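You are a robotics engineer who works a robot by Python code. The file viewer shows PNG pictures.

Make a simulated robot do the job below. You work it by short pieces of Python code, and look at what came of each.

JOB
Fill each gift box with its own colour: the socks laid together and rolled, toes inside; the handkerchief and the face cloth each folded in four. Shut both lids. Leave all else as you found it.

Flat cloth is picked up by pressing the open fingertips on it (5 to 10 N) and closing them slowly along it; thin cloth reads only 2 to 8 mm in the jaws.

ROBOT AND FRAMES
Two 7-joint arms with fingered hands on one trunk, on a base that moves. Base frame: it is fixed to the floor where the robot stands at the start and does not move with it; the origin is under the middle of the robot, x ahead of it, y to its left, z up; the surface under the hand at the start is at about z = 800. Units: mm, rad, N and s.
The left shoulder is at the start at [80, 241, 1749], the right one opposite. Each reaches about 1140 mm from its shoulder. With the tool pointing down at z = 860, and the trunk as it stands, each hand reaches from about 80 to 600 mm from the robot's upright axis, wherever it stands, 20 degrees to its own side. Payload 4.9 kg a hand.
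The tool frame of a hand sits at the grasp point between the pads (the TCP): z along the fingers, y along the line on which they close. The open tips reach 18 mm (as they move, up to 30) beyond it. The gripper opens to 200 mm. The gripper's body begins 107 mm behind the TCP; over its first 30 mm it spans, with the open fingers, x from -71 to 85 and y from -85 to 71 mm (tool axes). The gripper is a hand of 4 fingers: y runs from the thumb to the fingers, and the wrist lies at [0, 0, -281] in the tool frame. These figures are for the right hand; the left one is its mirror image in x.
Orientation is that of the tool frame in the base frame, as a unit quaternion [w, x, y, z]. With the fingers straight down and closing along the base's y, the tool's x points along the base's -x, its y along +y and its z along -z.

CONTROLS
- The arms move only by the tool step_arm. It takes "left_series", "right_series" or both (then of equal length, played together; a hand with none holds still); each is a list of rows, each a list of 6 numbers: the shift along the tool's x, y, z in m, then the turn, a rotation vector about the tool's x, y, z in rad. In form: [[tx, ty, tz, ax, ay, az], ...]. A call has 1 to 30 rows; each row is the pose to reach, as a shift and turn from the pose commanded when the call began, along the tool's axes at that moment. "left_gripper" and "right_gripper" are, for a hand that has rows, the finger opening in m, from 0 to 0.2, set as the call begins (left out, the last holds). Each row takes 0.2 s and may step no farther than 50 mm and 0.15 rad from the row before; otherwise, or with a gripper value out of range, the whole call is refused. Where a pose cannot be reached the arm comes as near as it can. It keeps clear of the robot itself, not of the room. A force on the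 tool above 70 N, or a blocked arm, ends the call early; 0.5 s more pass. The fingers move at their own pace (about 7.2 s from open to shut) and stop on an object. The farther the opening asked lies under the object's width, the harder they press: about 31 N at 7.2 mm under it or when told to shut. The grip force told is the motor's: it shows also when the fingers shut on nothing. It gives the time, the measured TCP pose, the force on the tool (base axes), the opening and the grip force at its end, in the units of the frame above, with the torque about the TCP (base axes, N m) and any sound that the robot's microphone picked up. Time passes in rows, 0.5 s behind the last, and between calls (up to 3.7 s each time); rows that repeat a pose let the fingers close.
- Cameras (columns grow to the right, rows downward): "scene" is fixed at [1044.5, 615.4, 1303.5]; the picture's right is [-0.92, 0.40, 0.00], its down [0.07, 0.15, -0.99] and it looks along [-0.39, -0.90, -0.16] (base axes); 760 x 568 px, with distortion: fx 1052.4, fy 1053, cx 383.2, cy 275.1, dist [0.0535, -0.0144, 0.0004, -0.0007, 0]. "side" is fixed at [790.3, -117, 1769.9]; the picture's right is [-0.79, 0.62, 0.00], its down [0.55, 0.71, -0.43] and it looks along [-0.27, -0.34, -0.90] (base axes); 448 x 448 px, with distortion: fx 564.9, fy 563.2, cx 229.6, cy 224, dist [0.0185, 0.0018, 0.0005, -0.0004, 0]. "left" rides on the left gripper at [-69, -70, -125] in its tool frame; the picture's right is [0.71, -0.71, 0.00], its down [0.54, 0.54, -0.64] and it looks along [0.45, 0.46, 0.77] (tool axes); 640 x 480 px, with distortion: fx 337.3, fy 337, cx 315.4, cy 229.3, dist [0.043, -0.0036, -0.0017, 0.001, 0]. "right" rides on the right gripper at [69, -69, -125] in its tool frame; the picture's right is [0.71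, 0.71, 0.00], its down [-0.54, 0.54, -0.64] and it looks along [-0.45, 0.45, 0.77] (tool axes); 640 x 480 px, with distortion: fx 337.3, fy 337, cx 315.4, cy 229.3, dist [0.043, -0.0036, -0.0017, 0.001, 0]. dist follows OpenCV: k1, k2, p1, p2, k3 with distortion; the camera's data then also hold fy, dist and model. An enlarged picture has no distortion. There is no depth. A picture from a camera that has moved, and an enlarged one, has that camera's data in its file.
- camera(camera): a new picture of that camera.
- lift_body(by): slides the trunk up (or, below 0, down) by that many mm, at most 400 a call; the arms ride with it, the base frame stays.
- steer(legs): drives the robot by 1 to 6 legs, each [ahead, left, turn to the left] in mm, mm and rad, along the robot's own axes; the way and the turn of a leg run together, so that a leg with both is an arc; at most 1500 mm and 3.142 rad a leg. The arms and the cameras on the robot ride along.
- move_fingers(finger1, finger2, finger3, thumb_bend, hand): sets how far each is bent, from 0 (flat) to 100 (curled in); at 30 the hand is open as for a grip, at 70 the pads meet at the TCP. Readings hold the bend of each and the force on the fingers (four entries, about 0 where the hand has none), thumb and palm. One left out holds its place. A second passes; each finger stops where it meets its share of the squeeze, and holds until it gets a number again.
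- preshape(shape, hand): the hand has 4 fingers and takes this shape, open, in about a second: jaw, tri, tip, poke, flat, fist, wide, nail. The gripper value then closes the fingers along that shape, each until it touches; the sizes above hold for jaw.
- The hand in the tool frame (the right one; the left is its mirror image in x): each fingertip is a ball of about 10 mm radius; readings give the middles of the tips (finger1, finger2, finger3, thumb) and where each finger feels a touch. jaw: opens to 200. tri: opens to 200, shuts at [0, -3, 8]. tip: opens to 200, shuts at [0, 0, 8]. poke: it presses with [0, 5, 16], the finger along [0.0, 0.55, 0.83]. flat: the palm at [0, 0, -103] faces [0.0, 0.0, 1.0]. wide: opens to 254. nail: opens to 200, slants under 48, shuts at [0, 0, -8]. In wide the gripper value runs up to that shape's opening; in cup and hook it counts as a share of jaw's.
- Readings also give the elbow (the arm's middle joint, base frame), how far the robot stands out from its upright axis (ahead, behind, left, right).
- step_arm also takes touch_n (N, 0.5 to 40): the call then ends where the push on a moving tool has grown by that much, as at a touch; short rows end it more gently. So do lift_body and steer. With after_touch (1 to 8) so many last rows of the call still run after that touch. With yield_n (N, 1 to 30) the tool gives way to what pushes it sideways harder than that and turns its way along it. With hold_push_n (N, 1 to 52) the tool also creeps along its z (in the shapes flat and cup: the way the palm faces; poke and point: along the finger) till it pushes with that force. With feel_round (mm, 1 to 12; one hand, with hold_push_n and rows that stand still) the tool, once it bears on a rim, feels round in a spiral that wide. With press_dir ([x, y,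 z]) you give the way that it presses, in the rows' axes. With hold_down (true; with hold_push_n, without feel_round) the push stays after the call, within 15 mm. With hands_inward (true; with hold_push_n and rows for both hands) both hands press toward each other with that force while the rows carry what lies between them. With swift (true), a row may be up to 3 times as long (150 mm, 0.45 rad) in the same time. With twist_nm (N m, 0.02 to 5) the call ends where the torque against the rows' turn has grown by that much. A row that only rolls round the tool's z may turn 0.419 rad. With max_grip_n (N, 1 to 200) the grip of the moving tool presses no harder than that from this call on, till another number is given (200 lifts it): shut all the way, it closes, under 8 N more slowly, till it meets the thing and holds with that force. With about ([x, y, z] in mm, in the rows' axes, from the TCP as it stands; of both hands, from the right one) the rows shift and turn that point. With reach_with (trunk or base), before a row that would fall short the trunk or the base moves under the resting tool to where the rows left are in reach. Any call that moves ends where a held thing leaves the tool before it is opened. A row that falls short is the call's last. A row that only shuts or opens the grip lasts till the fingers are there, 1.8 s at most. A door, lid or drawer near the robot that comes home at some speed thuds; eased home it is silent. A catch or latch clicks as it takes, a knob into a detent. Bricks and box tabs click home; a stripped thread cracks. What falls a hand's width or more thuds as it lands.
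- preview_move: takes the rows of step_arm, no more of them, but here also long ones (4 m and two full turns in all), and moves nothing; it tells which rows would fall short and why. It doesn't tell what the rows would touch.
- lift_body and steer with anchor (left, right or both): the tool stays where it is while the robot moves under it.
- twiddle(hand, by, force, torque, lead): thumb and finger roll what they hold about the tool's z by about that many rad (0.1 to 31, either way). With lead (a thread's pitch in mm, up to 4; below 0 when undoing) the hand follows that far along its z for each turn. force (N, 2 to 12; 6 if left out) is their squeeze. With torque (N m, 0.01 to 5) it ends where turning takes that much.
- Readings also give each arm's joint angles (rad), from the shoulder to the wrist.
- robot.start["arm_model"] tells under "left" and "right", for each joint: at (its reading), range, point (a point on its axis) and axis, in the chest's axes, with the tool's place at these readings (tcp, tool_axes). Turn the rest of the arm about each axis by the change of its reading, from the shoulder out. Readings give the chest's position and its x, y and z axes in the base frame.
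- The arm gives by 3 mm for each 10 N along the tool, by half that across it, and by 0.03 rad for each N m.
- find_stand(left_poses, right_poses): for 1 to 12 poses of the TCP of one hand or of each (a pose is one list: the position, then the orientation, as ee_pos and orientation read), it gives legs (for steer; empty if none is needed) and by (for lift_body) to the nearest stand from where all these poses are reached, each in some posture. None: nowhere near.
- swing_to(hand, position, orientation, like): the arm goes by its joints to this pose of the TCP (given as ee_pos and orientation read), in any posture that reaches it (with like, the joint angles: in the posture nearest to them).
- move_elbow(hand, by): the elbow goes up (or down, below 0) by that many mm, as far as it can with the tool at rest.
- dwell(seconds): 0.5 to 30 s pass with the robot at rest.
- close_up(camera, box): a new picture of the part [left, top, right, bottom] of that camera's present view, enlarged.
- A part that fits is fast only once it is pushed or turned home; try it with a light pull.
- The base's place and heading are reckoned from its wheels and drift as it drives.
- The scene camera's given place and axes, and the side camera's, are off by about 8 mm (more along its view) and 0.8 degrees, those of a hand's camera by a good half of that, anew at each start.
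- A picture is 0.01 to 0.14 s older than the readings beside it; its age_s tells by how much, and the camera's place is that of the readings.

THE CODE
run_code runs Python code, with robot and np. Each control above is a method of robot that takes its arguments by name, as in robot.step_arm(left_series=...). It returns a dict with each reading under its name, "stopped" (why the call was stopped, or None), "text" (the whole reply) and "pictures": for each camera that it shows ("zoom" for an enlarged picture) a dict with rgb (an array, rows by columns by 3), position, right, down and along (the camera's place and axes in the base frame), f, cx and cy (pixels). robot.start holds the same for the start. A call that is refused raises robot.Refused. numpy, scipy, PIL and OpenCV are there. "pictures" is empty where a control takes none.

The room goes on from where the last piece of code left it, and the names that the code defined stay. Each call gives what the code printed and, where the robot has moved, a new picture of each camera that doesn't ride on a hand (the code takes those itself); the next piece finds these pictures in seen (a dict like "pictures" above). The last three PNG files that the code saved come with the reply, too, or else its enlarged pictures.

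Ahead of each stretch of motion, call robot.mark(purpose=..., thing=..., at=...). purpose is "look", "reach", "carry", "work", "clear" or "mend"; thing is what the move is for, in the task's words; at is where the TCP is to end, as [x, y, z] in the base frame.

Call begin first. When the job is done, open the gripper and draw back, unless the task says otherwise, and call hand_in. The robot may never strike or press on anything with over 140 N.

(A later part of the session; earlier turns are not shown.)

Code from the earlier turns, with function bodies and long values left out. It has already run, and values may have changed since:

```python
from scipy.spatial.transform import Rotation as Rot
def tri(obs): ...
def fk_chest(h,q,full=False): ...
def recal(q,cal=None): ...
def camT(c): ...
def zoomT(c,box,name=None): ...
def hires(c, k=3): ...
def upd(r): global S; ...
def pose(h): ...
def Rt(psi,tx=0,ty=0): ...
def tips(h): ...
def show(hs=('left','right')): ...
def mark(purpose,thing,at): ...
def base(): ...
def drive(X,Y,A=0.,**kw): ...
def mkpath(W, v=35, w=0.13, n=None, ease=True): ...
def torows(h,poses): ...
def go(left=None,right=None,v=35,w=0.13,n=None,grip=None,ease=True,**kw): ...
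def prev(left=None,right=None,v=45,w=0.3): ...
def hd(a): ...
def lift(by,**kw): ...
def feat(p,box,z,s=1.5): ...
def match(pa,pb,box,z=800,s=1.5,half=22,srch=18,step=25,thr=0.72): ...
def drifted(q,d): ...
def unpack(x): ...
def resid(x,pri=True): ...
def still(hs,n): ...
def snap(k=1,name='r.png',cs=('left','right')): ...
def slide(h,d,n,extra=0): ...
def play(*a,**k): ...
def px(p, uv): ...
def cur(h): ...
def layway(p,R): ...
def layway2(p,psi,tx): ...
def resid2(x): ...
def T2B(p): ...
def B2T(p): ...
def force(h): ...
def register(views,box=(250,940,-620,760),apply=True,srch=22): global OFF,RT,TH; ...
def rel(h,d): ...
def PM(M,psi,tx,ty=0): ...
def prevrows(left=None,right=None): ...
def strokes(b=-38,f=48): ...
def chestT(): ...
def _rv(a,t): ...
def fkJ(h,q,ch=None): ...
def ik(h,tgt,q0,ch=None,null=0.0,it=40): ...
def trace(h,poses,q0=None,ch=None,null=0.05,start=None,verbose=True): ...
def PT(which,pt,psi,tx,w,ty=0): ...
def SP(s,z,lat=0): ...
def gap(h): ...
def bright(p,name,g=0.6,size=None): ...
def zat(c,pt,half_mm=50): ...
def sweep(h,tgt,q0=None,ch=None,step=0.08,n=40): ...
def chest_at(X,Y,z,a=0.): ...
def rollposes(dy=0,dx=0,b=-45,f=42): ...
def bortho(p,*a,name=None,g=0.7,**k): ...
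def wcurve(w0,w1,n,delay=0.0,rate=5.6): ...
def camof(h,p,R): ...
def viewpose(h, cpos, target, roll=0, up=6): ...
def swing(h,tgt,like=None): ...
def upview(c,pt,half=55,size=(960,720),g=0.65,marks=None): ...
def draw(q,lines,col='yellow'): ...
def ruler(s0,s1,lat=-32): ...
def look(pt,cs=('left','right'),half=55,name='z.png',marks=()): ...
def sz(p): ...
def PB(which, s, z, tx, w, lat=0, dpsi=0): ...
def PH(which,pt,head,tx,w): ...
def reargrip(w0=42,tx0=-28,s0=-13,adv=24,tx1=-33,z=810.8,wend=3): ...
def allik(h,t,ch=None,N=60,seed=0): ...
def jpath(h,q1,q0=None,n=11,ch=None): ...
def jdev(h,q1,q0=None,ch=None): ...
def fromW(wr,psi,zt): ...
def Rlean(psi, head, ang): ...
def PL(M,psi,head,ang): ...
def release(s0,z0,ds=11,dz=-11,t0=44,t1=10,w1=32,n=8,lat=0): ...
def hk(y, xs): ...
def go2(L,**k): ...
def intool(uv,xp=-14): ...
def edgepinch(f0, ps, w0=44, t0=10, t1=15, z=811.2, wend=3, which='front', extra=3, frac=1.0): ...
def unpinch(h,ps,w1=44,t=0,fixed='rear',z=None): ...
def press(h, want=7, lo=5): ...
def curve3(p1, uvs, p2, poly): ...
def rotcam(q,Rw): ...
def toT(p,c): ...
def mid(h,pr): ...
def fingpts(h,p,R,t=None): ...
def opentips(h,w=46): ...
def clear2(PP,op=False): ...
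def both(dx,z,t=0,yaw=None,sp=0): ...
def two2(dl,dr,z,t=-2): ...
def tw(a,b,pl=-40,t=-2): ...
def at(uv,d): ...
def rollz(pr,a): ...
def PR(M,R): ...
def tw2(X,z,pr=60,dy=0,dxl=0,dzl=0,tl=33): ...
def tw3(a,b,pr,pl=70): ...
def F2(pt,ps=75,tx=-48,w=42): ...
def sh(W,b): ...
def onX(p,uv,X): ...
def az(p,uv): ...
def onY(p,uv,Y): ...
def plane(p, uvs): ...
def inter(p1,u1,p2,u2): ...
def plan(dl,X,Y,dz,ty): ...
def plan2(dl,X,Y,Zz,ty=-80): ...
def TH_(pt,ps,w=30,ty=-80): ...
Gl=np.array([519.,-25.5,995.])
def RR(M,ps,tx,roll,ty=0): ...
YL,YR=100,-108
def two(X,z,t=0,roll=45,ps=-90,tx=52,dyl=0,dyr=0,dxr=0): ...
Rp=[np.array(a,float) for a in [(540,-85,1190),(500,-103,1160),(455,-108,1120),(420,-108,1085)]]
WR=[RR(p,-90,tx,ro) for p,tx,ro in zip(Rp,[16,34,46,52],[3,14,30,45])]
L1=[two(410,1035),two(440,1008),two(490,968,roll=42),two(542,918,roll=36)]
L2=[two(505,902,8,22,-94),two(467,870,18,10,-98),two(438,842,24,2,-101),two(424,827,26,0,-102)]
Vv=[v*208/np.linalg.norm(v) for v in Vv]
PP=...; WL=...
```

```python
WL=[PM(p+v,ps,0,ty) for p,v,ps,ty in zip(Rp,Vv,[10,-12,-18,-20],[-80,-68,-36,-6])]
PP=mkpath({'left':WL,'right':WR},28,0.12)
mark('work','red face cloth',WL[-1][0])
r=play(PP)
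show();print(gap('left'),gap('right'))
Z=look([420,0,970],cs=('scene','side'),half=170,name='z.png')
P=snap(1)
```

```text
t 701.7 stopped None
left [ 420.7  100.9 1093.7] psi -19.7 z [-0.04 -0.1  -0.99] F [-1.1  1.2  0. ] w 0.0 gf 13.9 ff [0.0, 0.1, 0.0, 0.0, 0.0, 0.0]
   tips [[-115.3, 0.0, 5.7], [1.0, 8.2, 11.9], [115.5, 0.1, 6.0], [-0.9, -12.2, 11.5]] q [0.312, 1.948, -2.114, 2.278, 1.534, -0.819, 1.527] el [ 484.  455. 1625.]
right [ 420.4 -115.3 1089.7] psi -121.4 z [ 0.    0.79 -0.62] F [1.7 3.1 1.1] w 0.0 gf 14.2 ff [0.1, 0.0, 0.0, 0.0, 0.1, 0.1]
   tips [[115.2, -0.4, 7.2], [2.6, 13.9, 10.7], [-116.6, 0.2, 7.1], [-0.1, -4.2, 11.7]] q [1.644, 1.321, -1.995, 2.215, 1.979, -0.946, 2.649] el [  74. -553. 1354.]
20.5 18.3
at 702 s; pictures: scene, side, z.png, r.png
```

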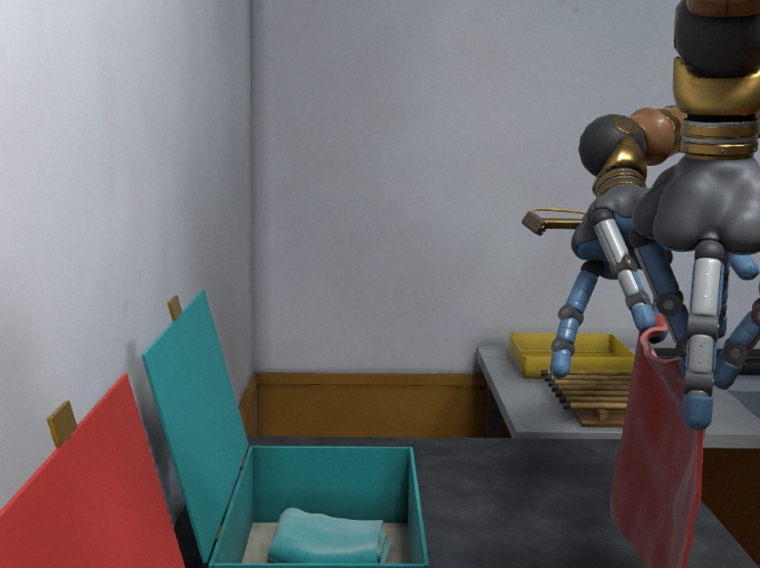

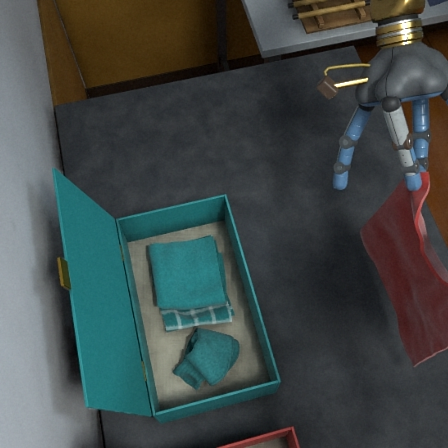

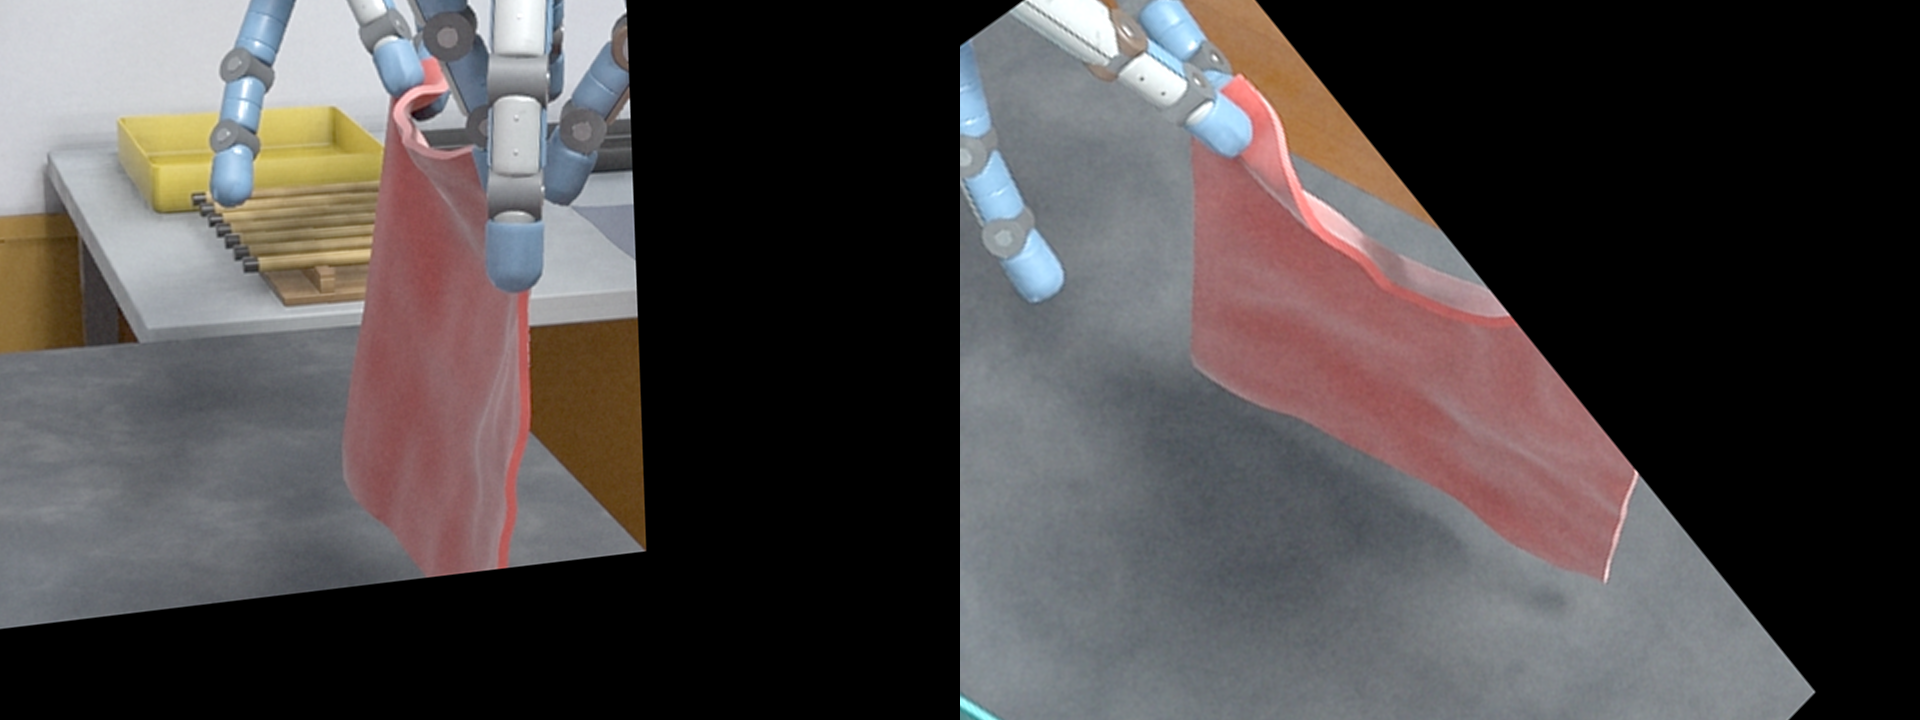

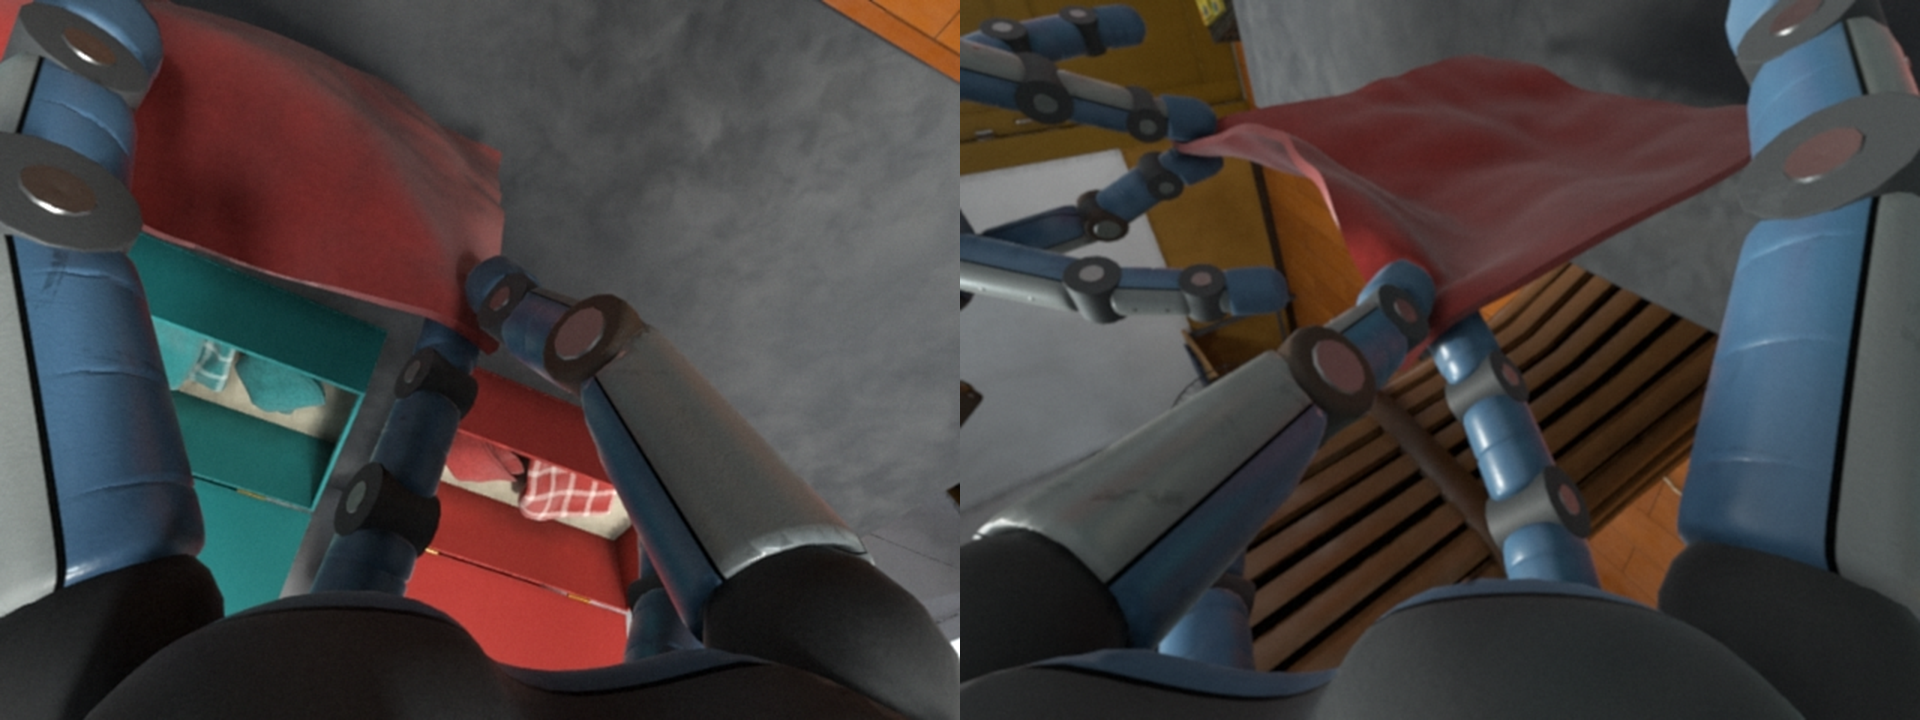

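```python
Z=look([440,-10,870],cs=('scene','side'),half=130,name='z.png')
Z2=look([440,-10,870],cs=('left','right'),half=130,name='z2.png')
```

```text
at 702 s; pictures: z.png, z2.png
```

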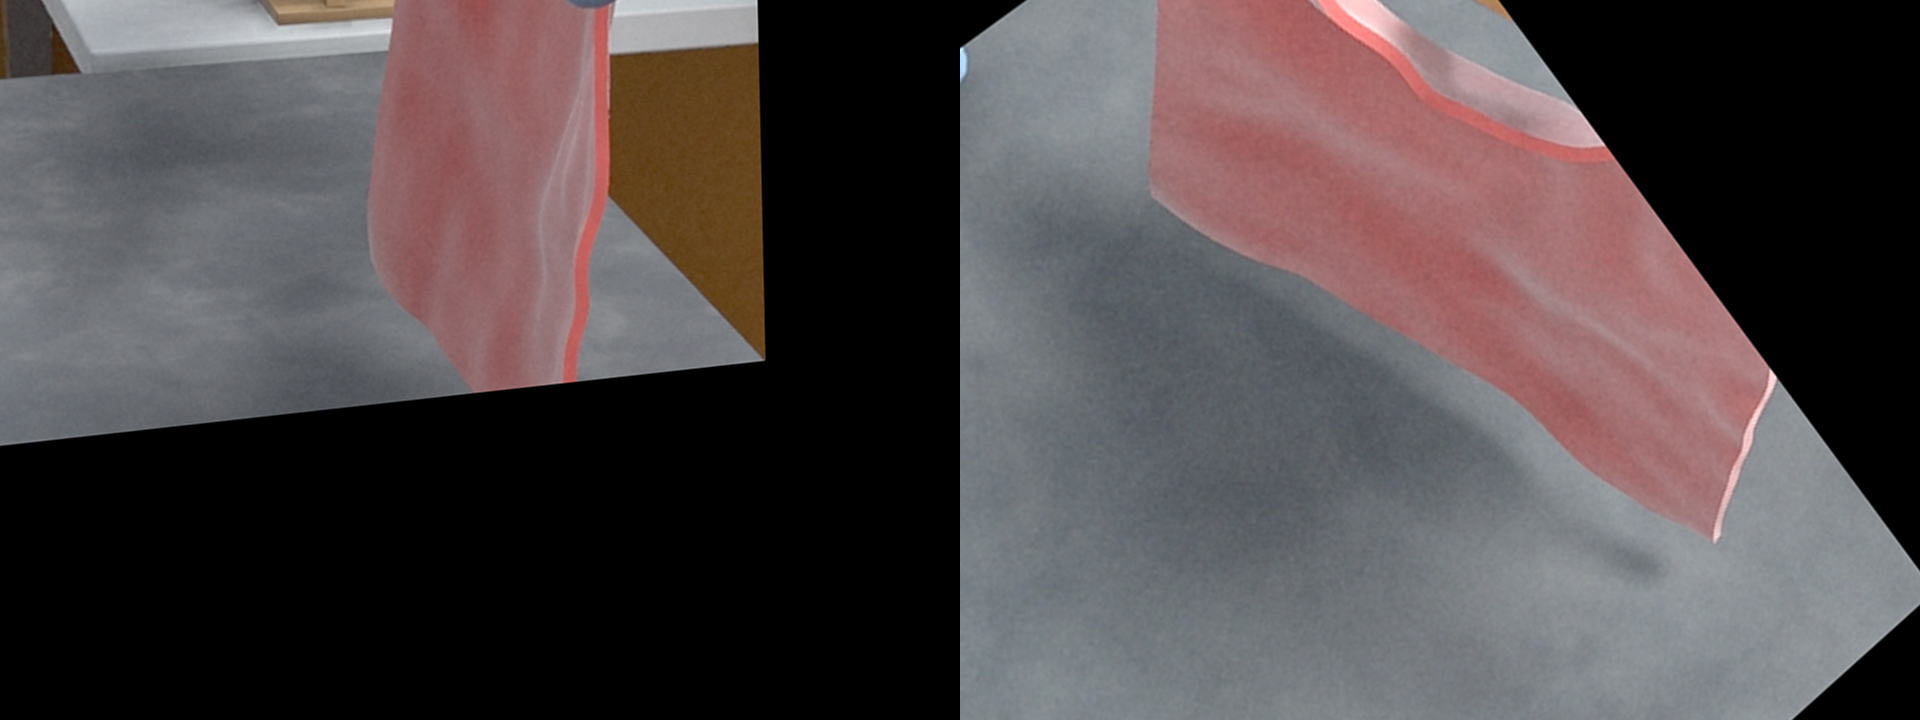

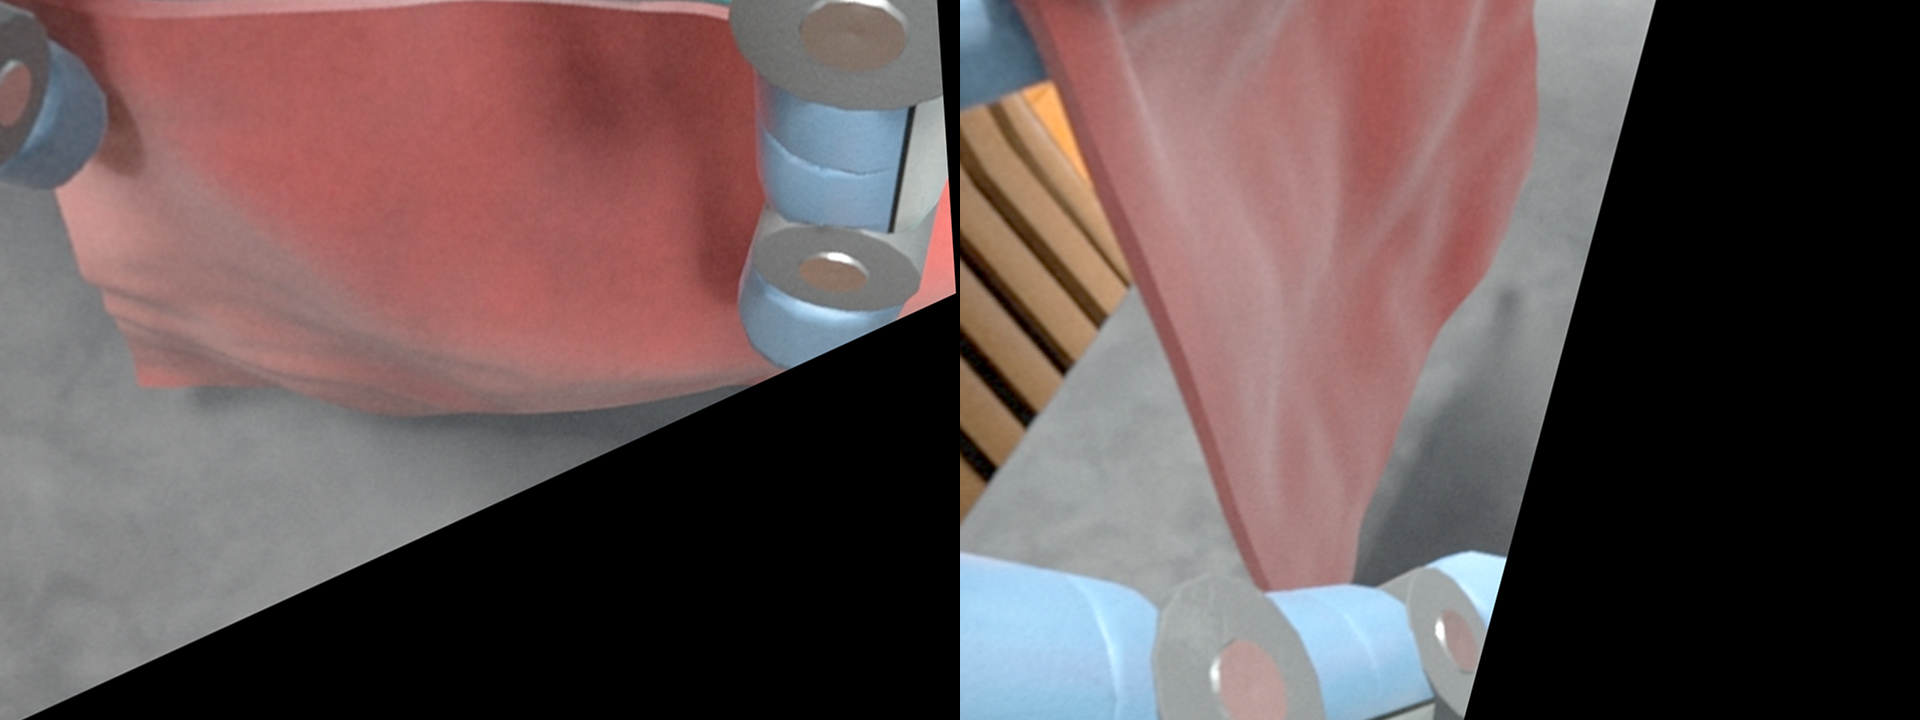

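```python
print(tri([(Z['side'],(757,541)),(Z2['left'],(138,386))]),tri([(Z['side'],(192,194)),(Z['scene'],(373,262))]))
YL,YR=102,-111
L1=[two(410,1040),two(438,1010),two(488,968,roll=42),two(542,918,roll=36)]
r=prev([a[0] for a in L1],[a[1] for a in L1])
```

```text
(array([430.6, 107.9, 844.3]), array([1.8, 1.8])) (array([ 446.3, -139.7,  861.2]), array([2.7, 2.7]))
every row is in reach
left fingertips at the last pose, as now bent (base frame): [[458.0, -202.0, 920.0], [544.0, -123.0, 914.0], [616.0, -34.0, 921.0], [528.0, -110.0, 914.0]]
right fingertips at the last pose, as now bent (base frame): [[520.0, -391.0, 865.0], [444.0, -318.0, 906.0], [382.0, -240.0, 972.0], [456.0, -312.0, 919.0]]
at 702 s; pictures: scene, side
```

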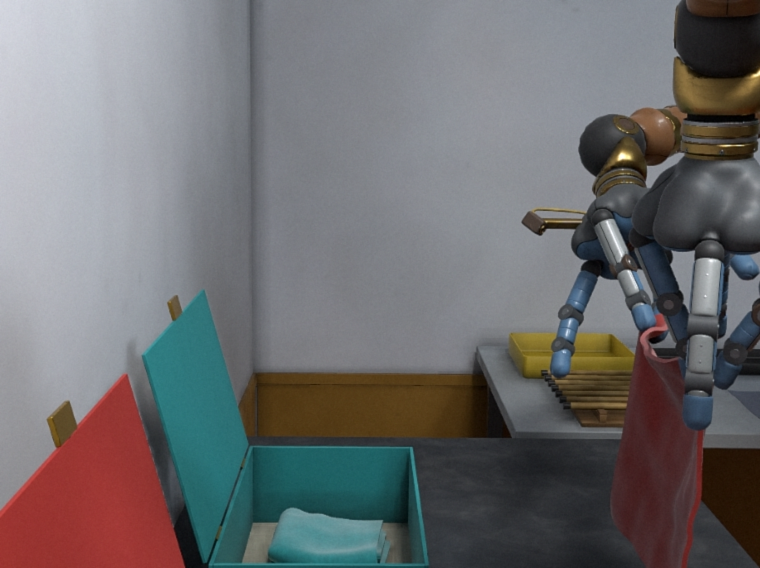

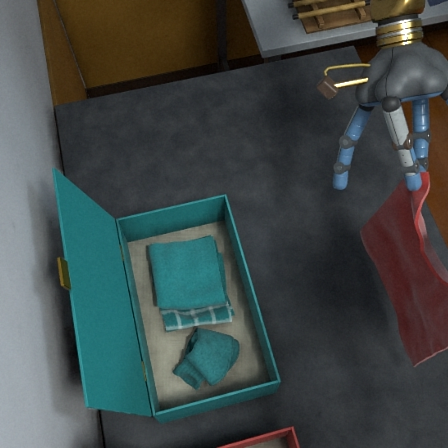

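```python
L1=[two(400,1052),two(422,1030),two(452,1003),two(495,965,roll=42),two(542,919,roll=36)]
mark('work','red face cloth',L1[-1][0][0])
r=go2(L1,v=20)
show();print(gap('left'),gap('right'))
ps_=hires('side',3)
a=bortho(ps_,380,640,-180,160,z=803,s=3,grid=20,name='b.png')
P=snap(3)
a=bortho(P['left'],380,640,-180,160,z=803,s=3,grid=20,name='c.png')
```

```text
t 705.6 stopped None
left [542.1 103.9 927.5] psi -19.6 z [-0.    0.01 -1.  ] F [-1.2  0.5  0.6] w 0.0 gf 14.3 ff [0.0, 0.0, 0.0, 0.0, 0.1, 0.0]
   tips [[-115.3, 0.0, 5.7], [1.0, 8.2, 11.9], [115.5, 0.1, 6.0], [-0.9, -12.2, 11.5]] q [0.23, 1.593, -2.239, 1.808, 1.41, -0.925, 1.285] el [ 514.  429. 1467.]
right [ 542.6 -117.7  923.7] psi -114.2 z [ 0.    0.79 -0.62] F [3.2 1.2 0.2] w 0.0 gf 14.3 ff [0.0, 0.1, 0.0, 0.0, 0.1, 0.1]
   tips [[115.2, -0.4, 7.2], [1.3, 14.0, 10.6], [-116.6, 0.2, 7.1], [-0.1, -4.2, 11.7]] q [1.377, 1.045, -1.979, 1.662, 1.948, -1.005, 2.246] el [ 179. -487. 1244.]
20.5 18.3
at 706 s; pictures: scene, side, b.png, r.png, c.png
```

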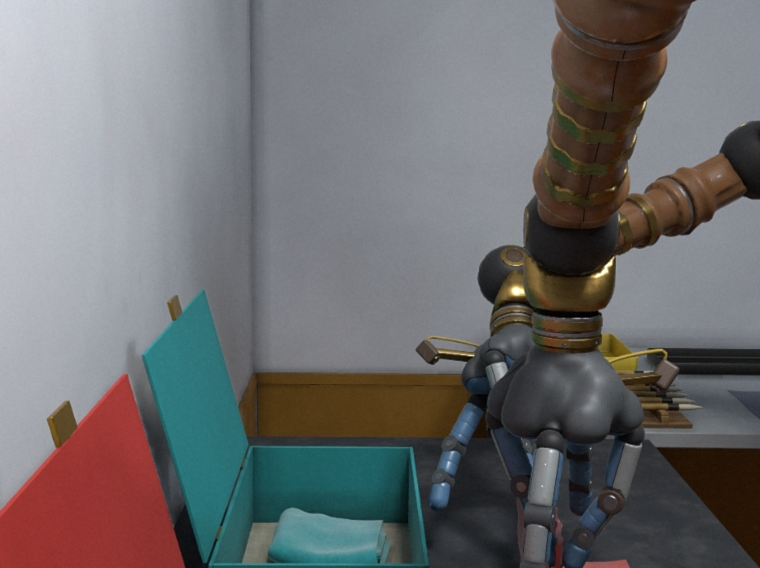

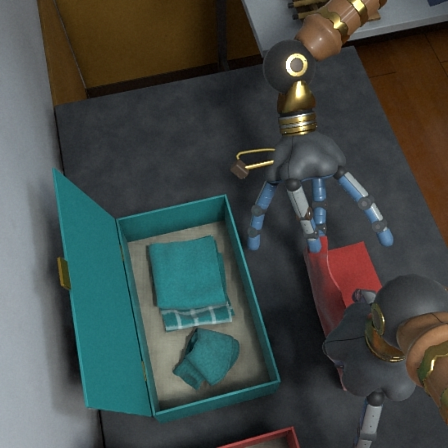

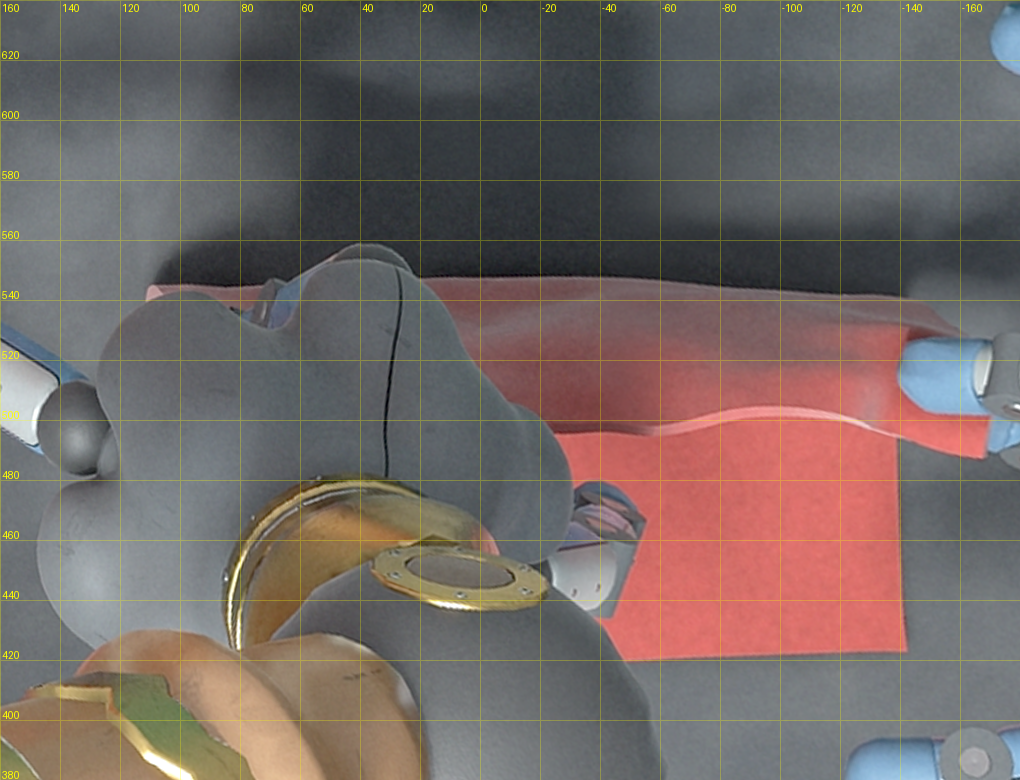

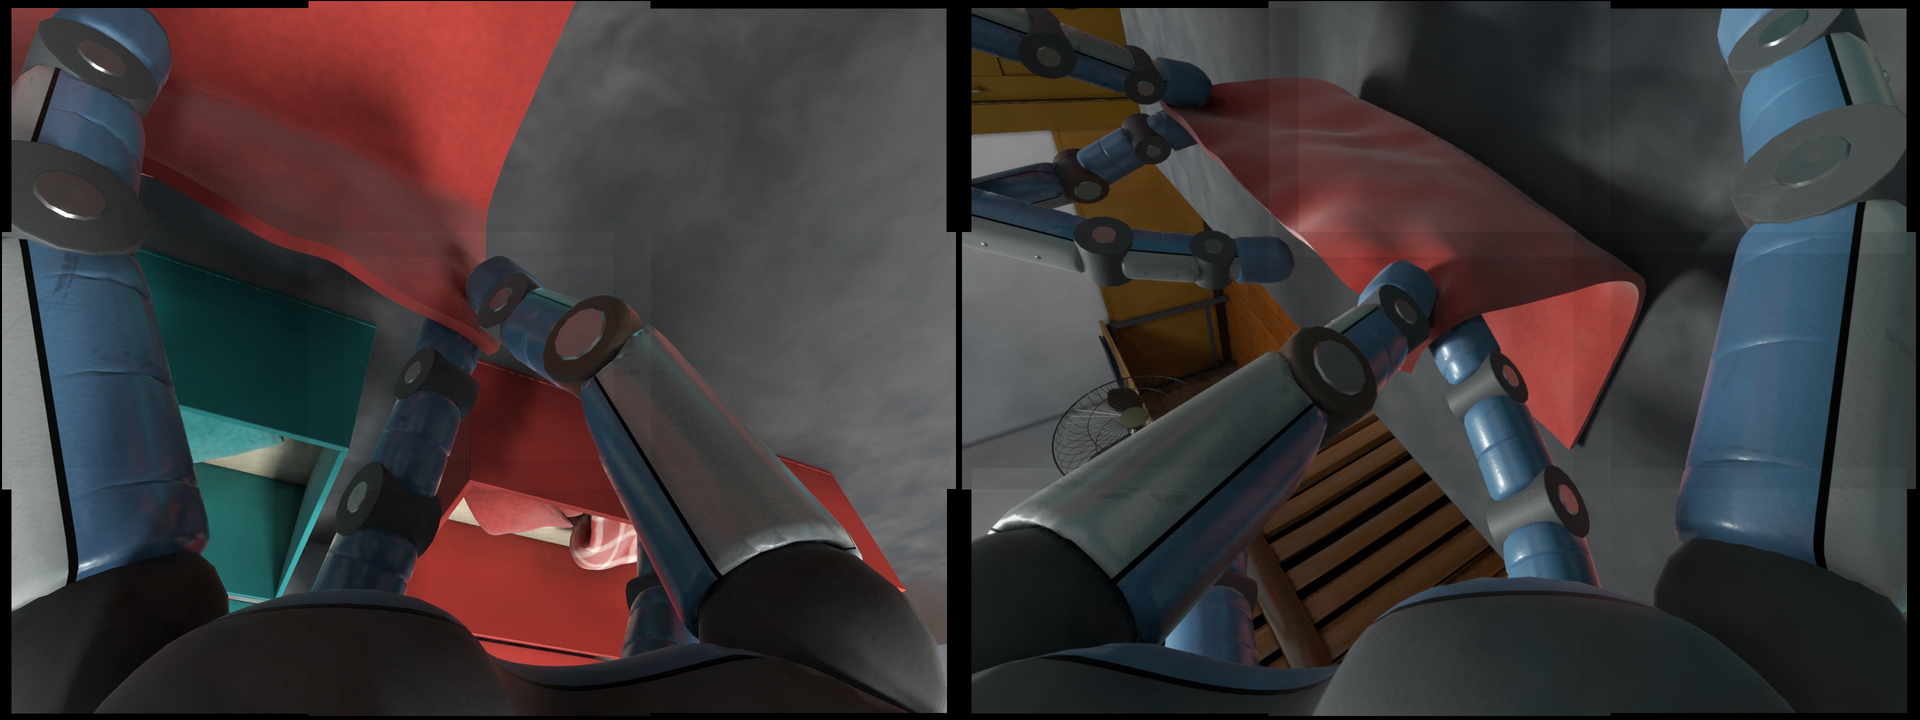

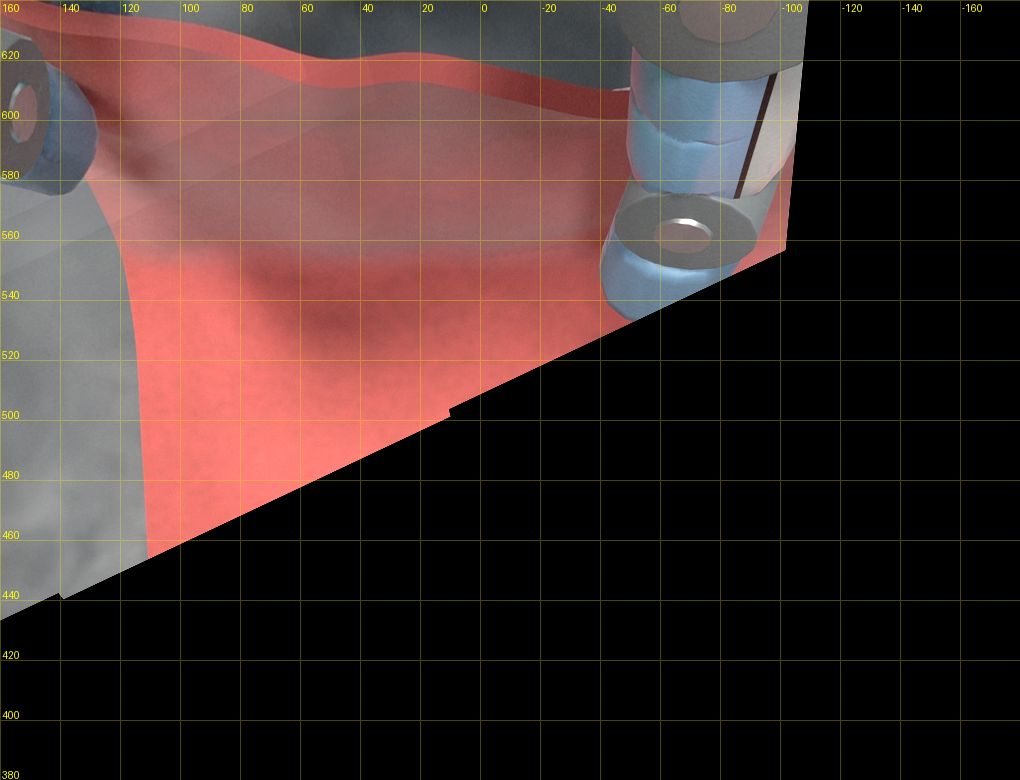

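```python
def twoB(X,z,t,roll,ps,tx,f,dz=0): return PM([X,102+(95-102)*f,z],-20,-t),RR([X+7*f,-111+(-120+111)*f,z+dz],ps,tx,roll)
L2=[twoB(515,903,8,22,-94,52,.4),twoB(477,871,18,10,-98,50,.75,2),twoB(448,843,25,2,-101,48,1,4),twoB(434,827,28,0,-102,48,1,6)]
r=prev([a[0] for a in L2],[a[1] for a in L2])
if 'every row' in r['text']:
    mark('work','red face cloth',L2[-1][0][0])
    r=go2(L2,v=18,w=0.1)
    show();print(gap('left'),gap('right'));print(tips('left').round(),tips('right').round())
    ps_=hires('side',3)
    a=bortho(ps_,380,640,-180,160,z=808,s=3,grid=20,name='b.png')
    Z=look([440,60,815],cs=('left','right'),half=80,name='z.png')
    Z2=look([440,-125,815],cs=('side','right'),half=50,name='z2.png')
```

```text
every row is in reach
left fingertips at the last pose, as now bent (base frame): [[354.0, -166.0, 829.0], [442.0, -89.0, 827.0], [513.0, 1.0, 828.0], [428.0, -77.0, 818.0]]
right fingertips at the last pose, as now bent (base frame): [[449.0, -351.0, 833.0], [353.0, -290.0, 820.0], [261.0, -217.0, 833.0], [359.0, -279.0, 834.0]]
t 708.3 stopped None
left [430.4  95.5 834.1] psi -20.4 z [ 0.44 -0.17 -0.88] F [-0.9 -0.9  1.2] w 0.0 gf 14.0 ff [0.0, 0.0, 0.0, 0.1, 0.0, 0.0]
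   tips [[-115.3, 0.0, 5.7], [0.0, 7.9, 12.0], [115.5, 0.1, 6.0], [0.7, -11.3, 12.1]] q [0.291, 1.237, -2.44, 2.075, 0.255, -1.236, 2.009] el [ 474.  452. 1305.]
right [ 439.9 -125.8  838.3] psi -102.2 z [ 0.16  0.73 -0.67] F [ 2.5 -0.9  0.7] w 0.0 gf 13.8 ff [0.0, 0.0, 0.1, 0.0, 0.0, 0.0]
   tips [[115.2, -0.4, 7.2], [1.3, 14.0, 10.6], [-116.6, 0.2, 7.1], [-0.1, -4.2, 11.7]] q [1.712, 0.974, -2.257, 1.82, 1.667, -0.805, 1.745] el [  51. -478. 1208.]
19.2 18.3
[[393. -14. 830.]
 [442.  91. 827.]
 [473. 203. 828.]
 [427.  98. 818.]] [[ 554. -145.  834.]
 [ 441. -127.  821.]
 [ 327.  -96.  833.]
 [ 442. -114.  834.]]
at 708 s; pictures: scene, side, b.png, z.png, z2.png
```

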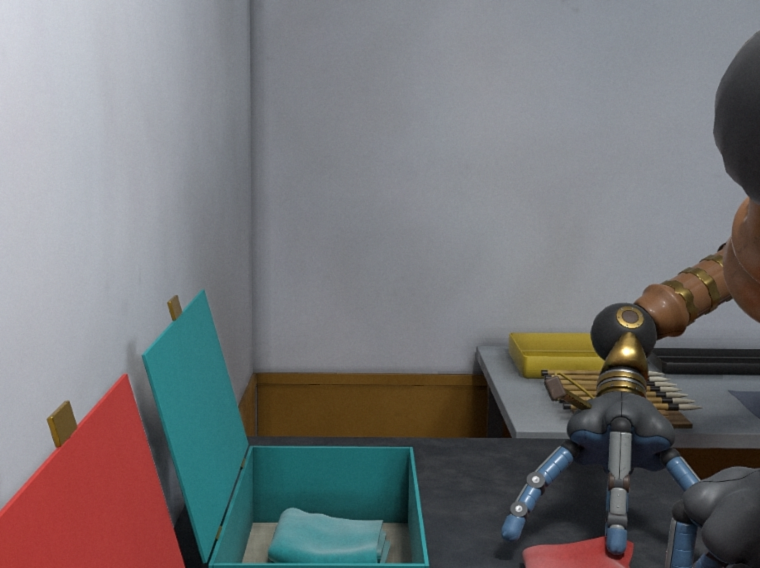

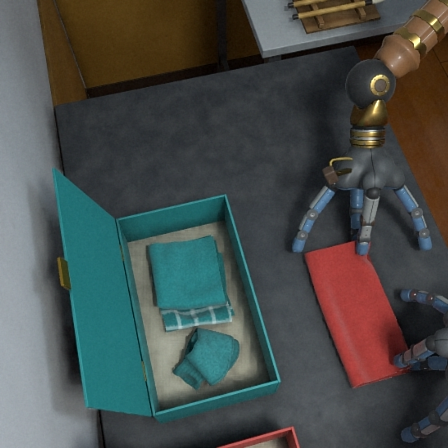

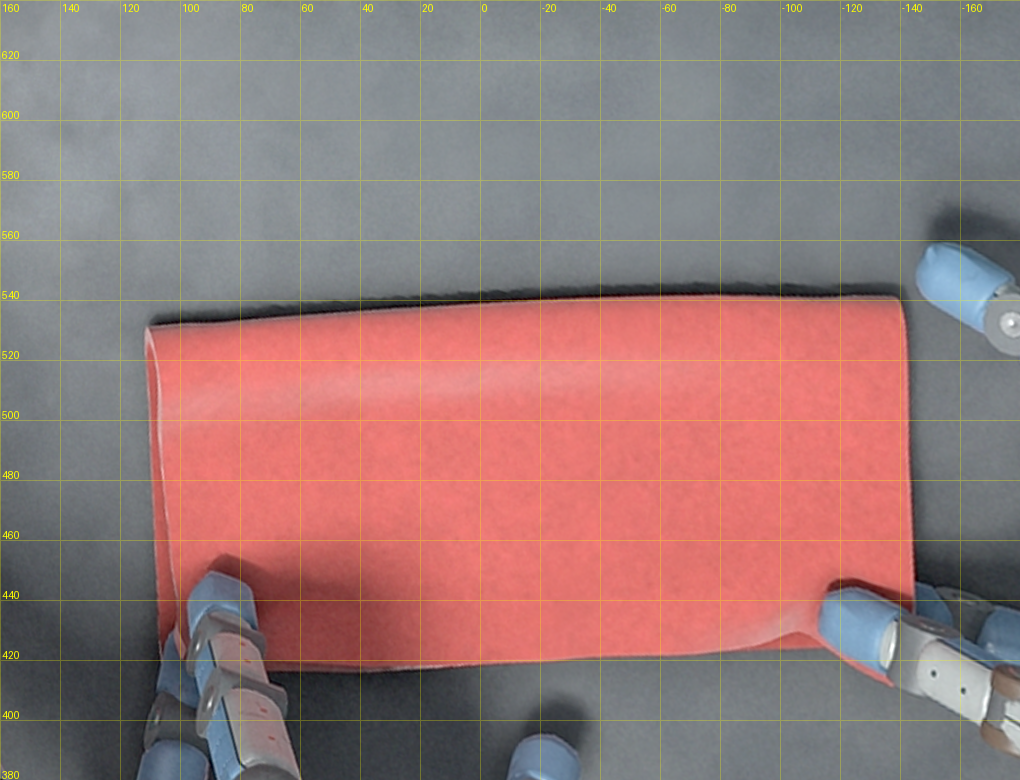

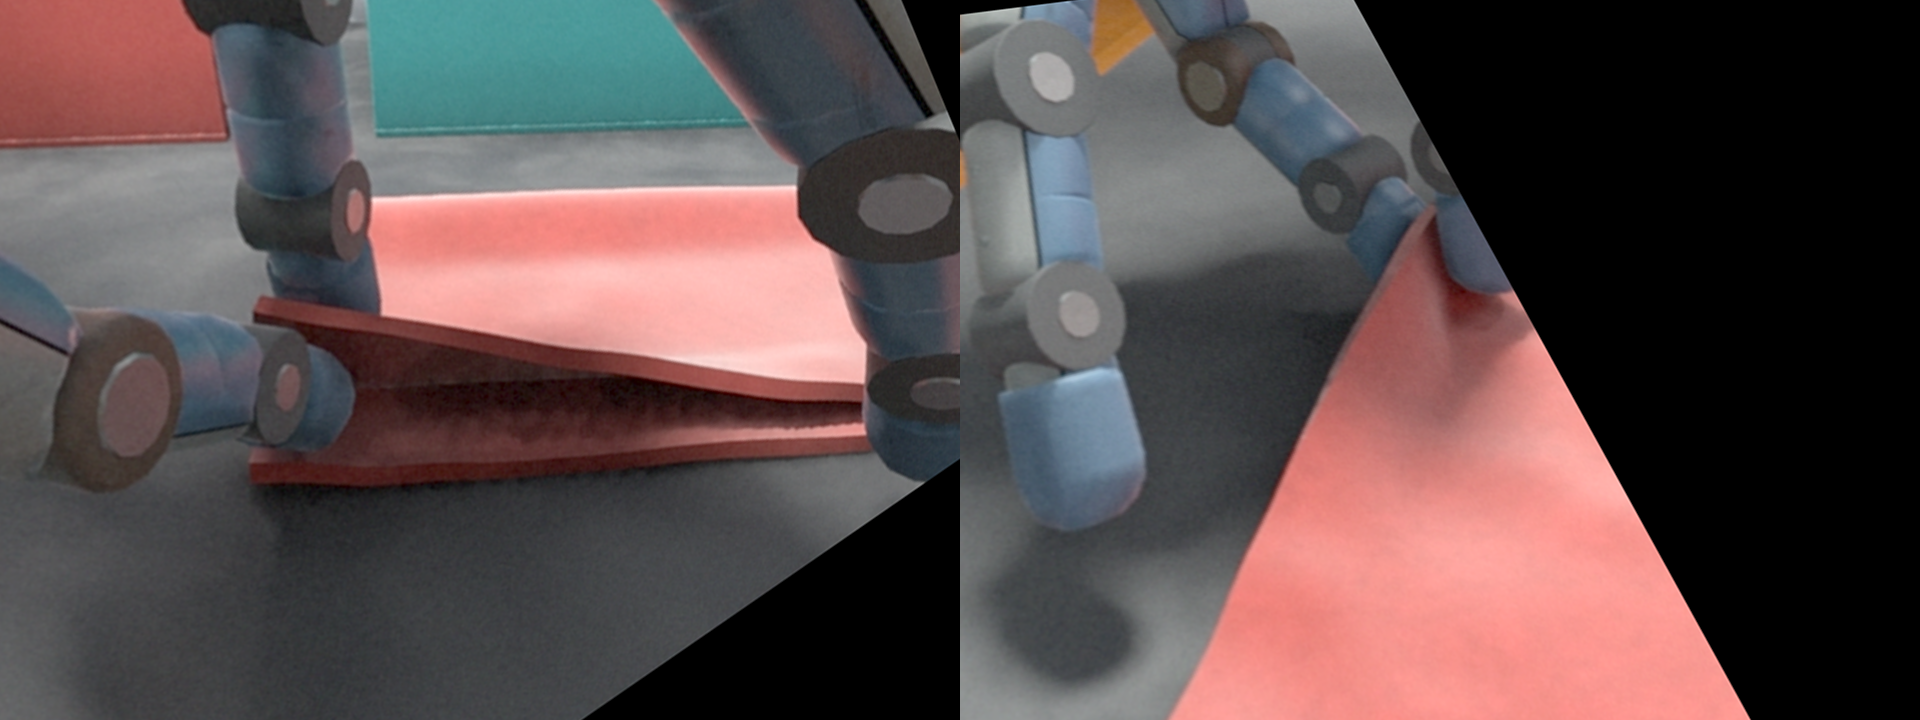

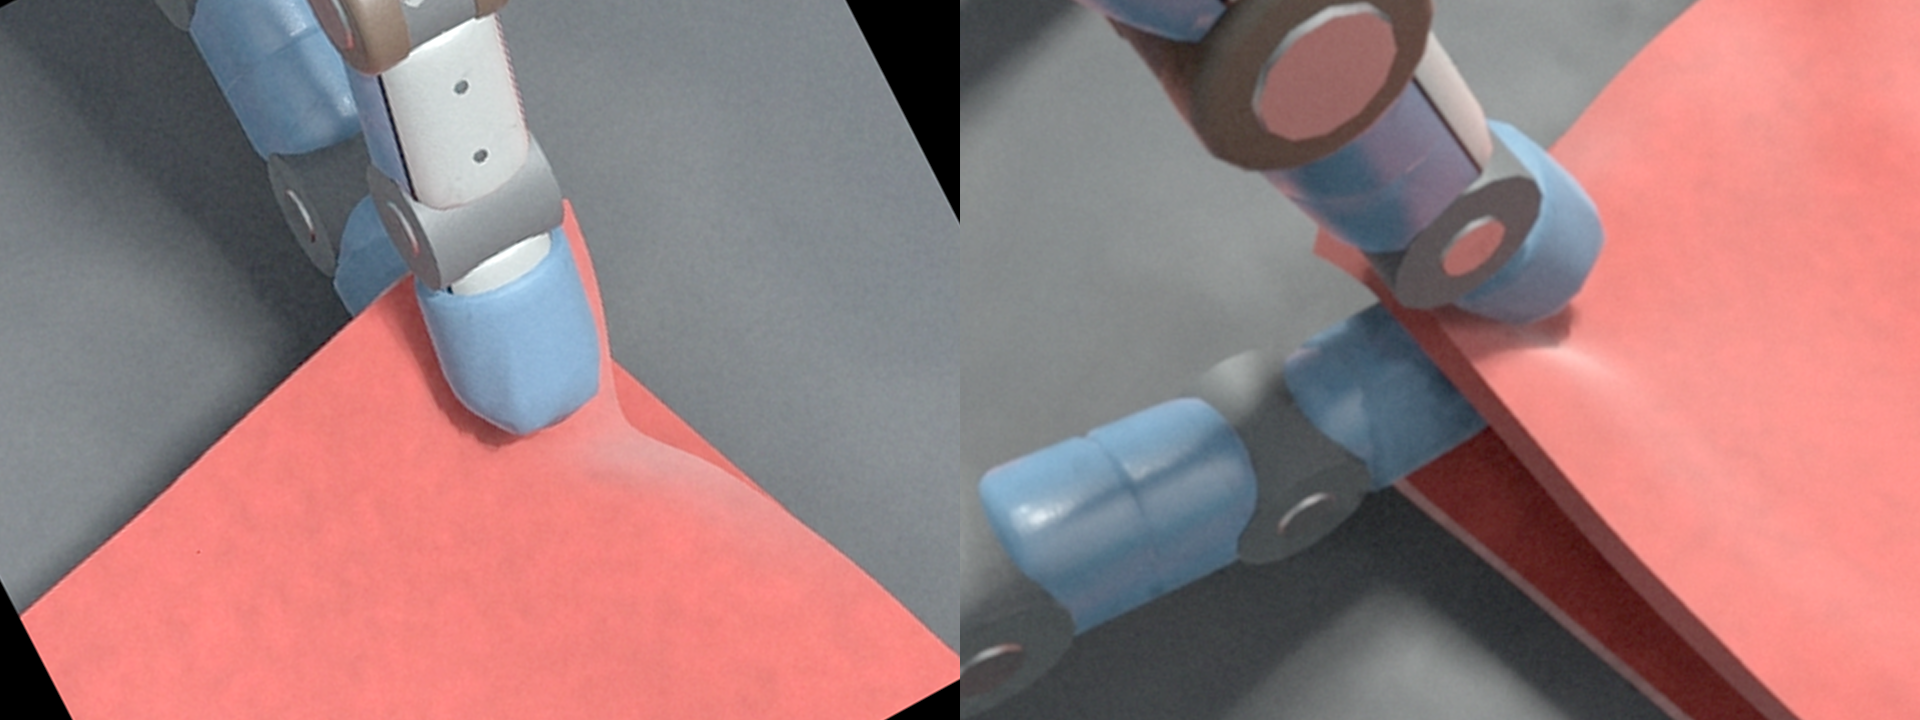

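```python
WL=[PM([432,95,830],-20,-28),PM([426,97,832],-20,-28)]
WR=[RR([441,-122,836],-102,48,0),RR([440,-128,838],-102,48,0)]
PP=mkpath({'left':WL,'right':WR},n=6,ease=False)
mark('clear','red face cloth',WL[-1][0])
r=play(PP,{'left':26,'right':26})
print(gap('left'),gap('right'))
WL=[PM([408,103,838],-20,-27),PM([402,100,875],-30,-18),PM([440,50,895],-60,-8),PM([478,-14,870],-89,0)]
WR=[RR([436,-158,843],-102,48,0),RR([440,-200,885],-98,42,0),RR([455,-255,950],-90,32,0),RR([470,-290,1010],-80,22,0)]
PP=mkpath({'left':WL,'right':WR},28,0.12);print(len(PP['left']),clear2(PP,op=True))
r=prev(WL,WR)
if 'every row' in r['text'] and min(clear2(PP,op=True))>40:
    mark('reach','red face cloth',WL[-1][0])
    r=play(PP,{'left':56})
show()
ps_=hires('side',3)
a=bortho(ps_,380,640,-180,160,z=808,s=3,grid=20,name='b.png')
P=snap(3)
a=bortho(P['left'],380,640,-180,160,z=808,s=3,grid=20,name='c.png')
```

```text
45.6 46.0
14 [114, 134, 154, 175, 193, 210, 226, 228, 220, 211, 204, 199, 196, 194]
every row is in reach
left fingertips at the last pose, as now bent (base frame): [[302.0, -147.0, 886.0], [422.0, -222.0, 870.0], [566.0, -257.0, 891.0], [440.0, -179.0, 870.0]]
right fingertips at the last pose, as now bent (base frame): [[454.0, -493.0, 1030.0], [309.0, -472.0, 1001.0], [170.0, -425.0, 1029.0], [319.0, -430.0, 1018.0]]
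t 713.5 stopped None
left [478.1 -15.1 878.6] psi -89.2 z [ 0. -0. -1.] F [-0.7  0.2 -1.3] w 56.5 gf 0.1 ff [0.0, 0.0, 0.0, 0.0, 0.0, 0.0]
   tips [[-143.8, -0.2, -12.4], [0.0, 38.2, 7.9], [146.1, -0.6, -13.2], [-0.4, -37.0, 8.4]] q [-0.033, 1.492, -2.244, 1.689, 1.37, -0.915, 0.265] el [ 513.  312. 1419.]
right [ 470.6 -293.1 1017.2] psi -80.0 z [-0.07  0.37 -0.93] F [ 1.5  0.1 -0.3] w 27.7 gf 0.0 ff [0.0, 0.0, 0.0, 0.0, 0.0, 0.1]
   tips [[146.1, -0.1, -13.9], [-0.3, 22.5, 8.4], [-145.5, 0.7, -13.2], [0.1, -23.5, 8.0]] q [1.515, 1.468, -1.969, 2.002, 1.695, -1.14, 1.798] el [ 131. -563. 1418.]
at 713 s; pictures: scene, side, b.png, r.png, c.png
```

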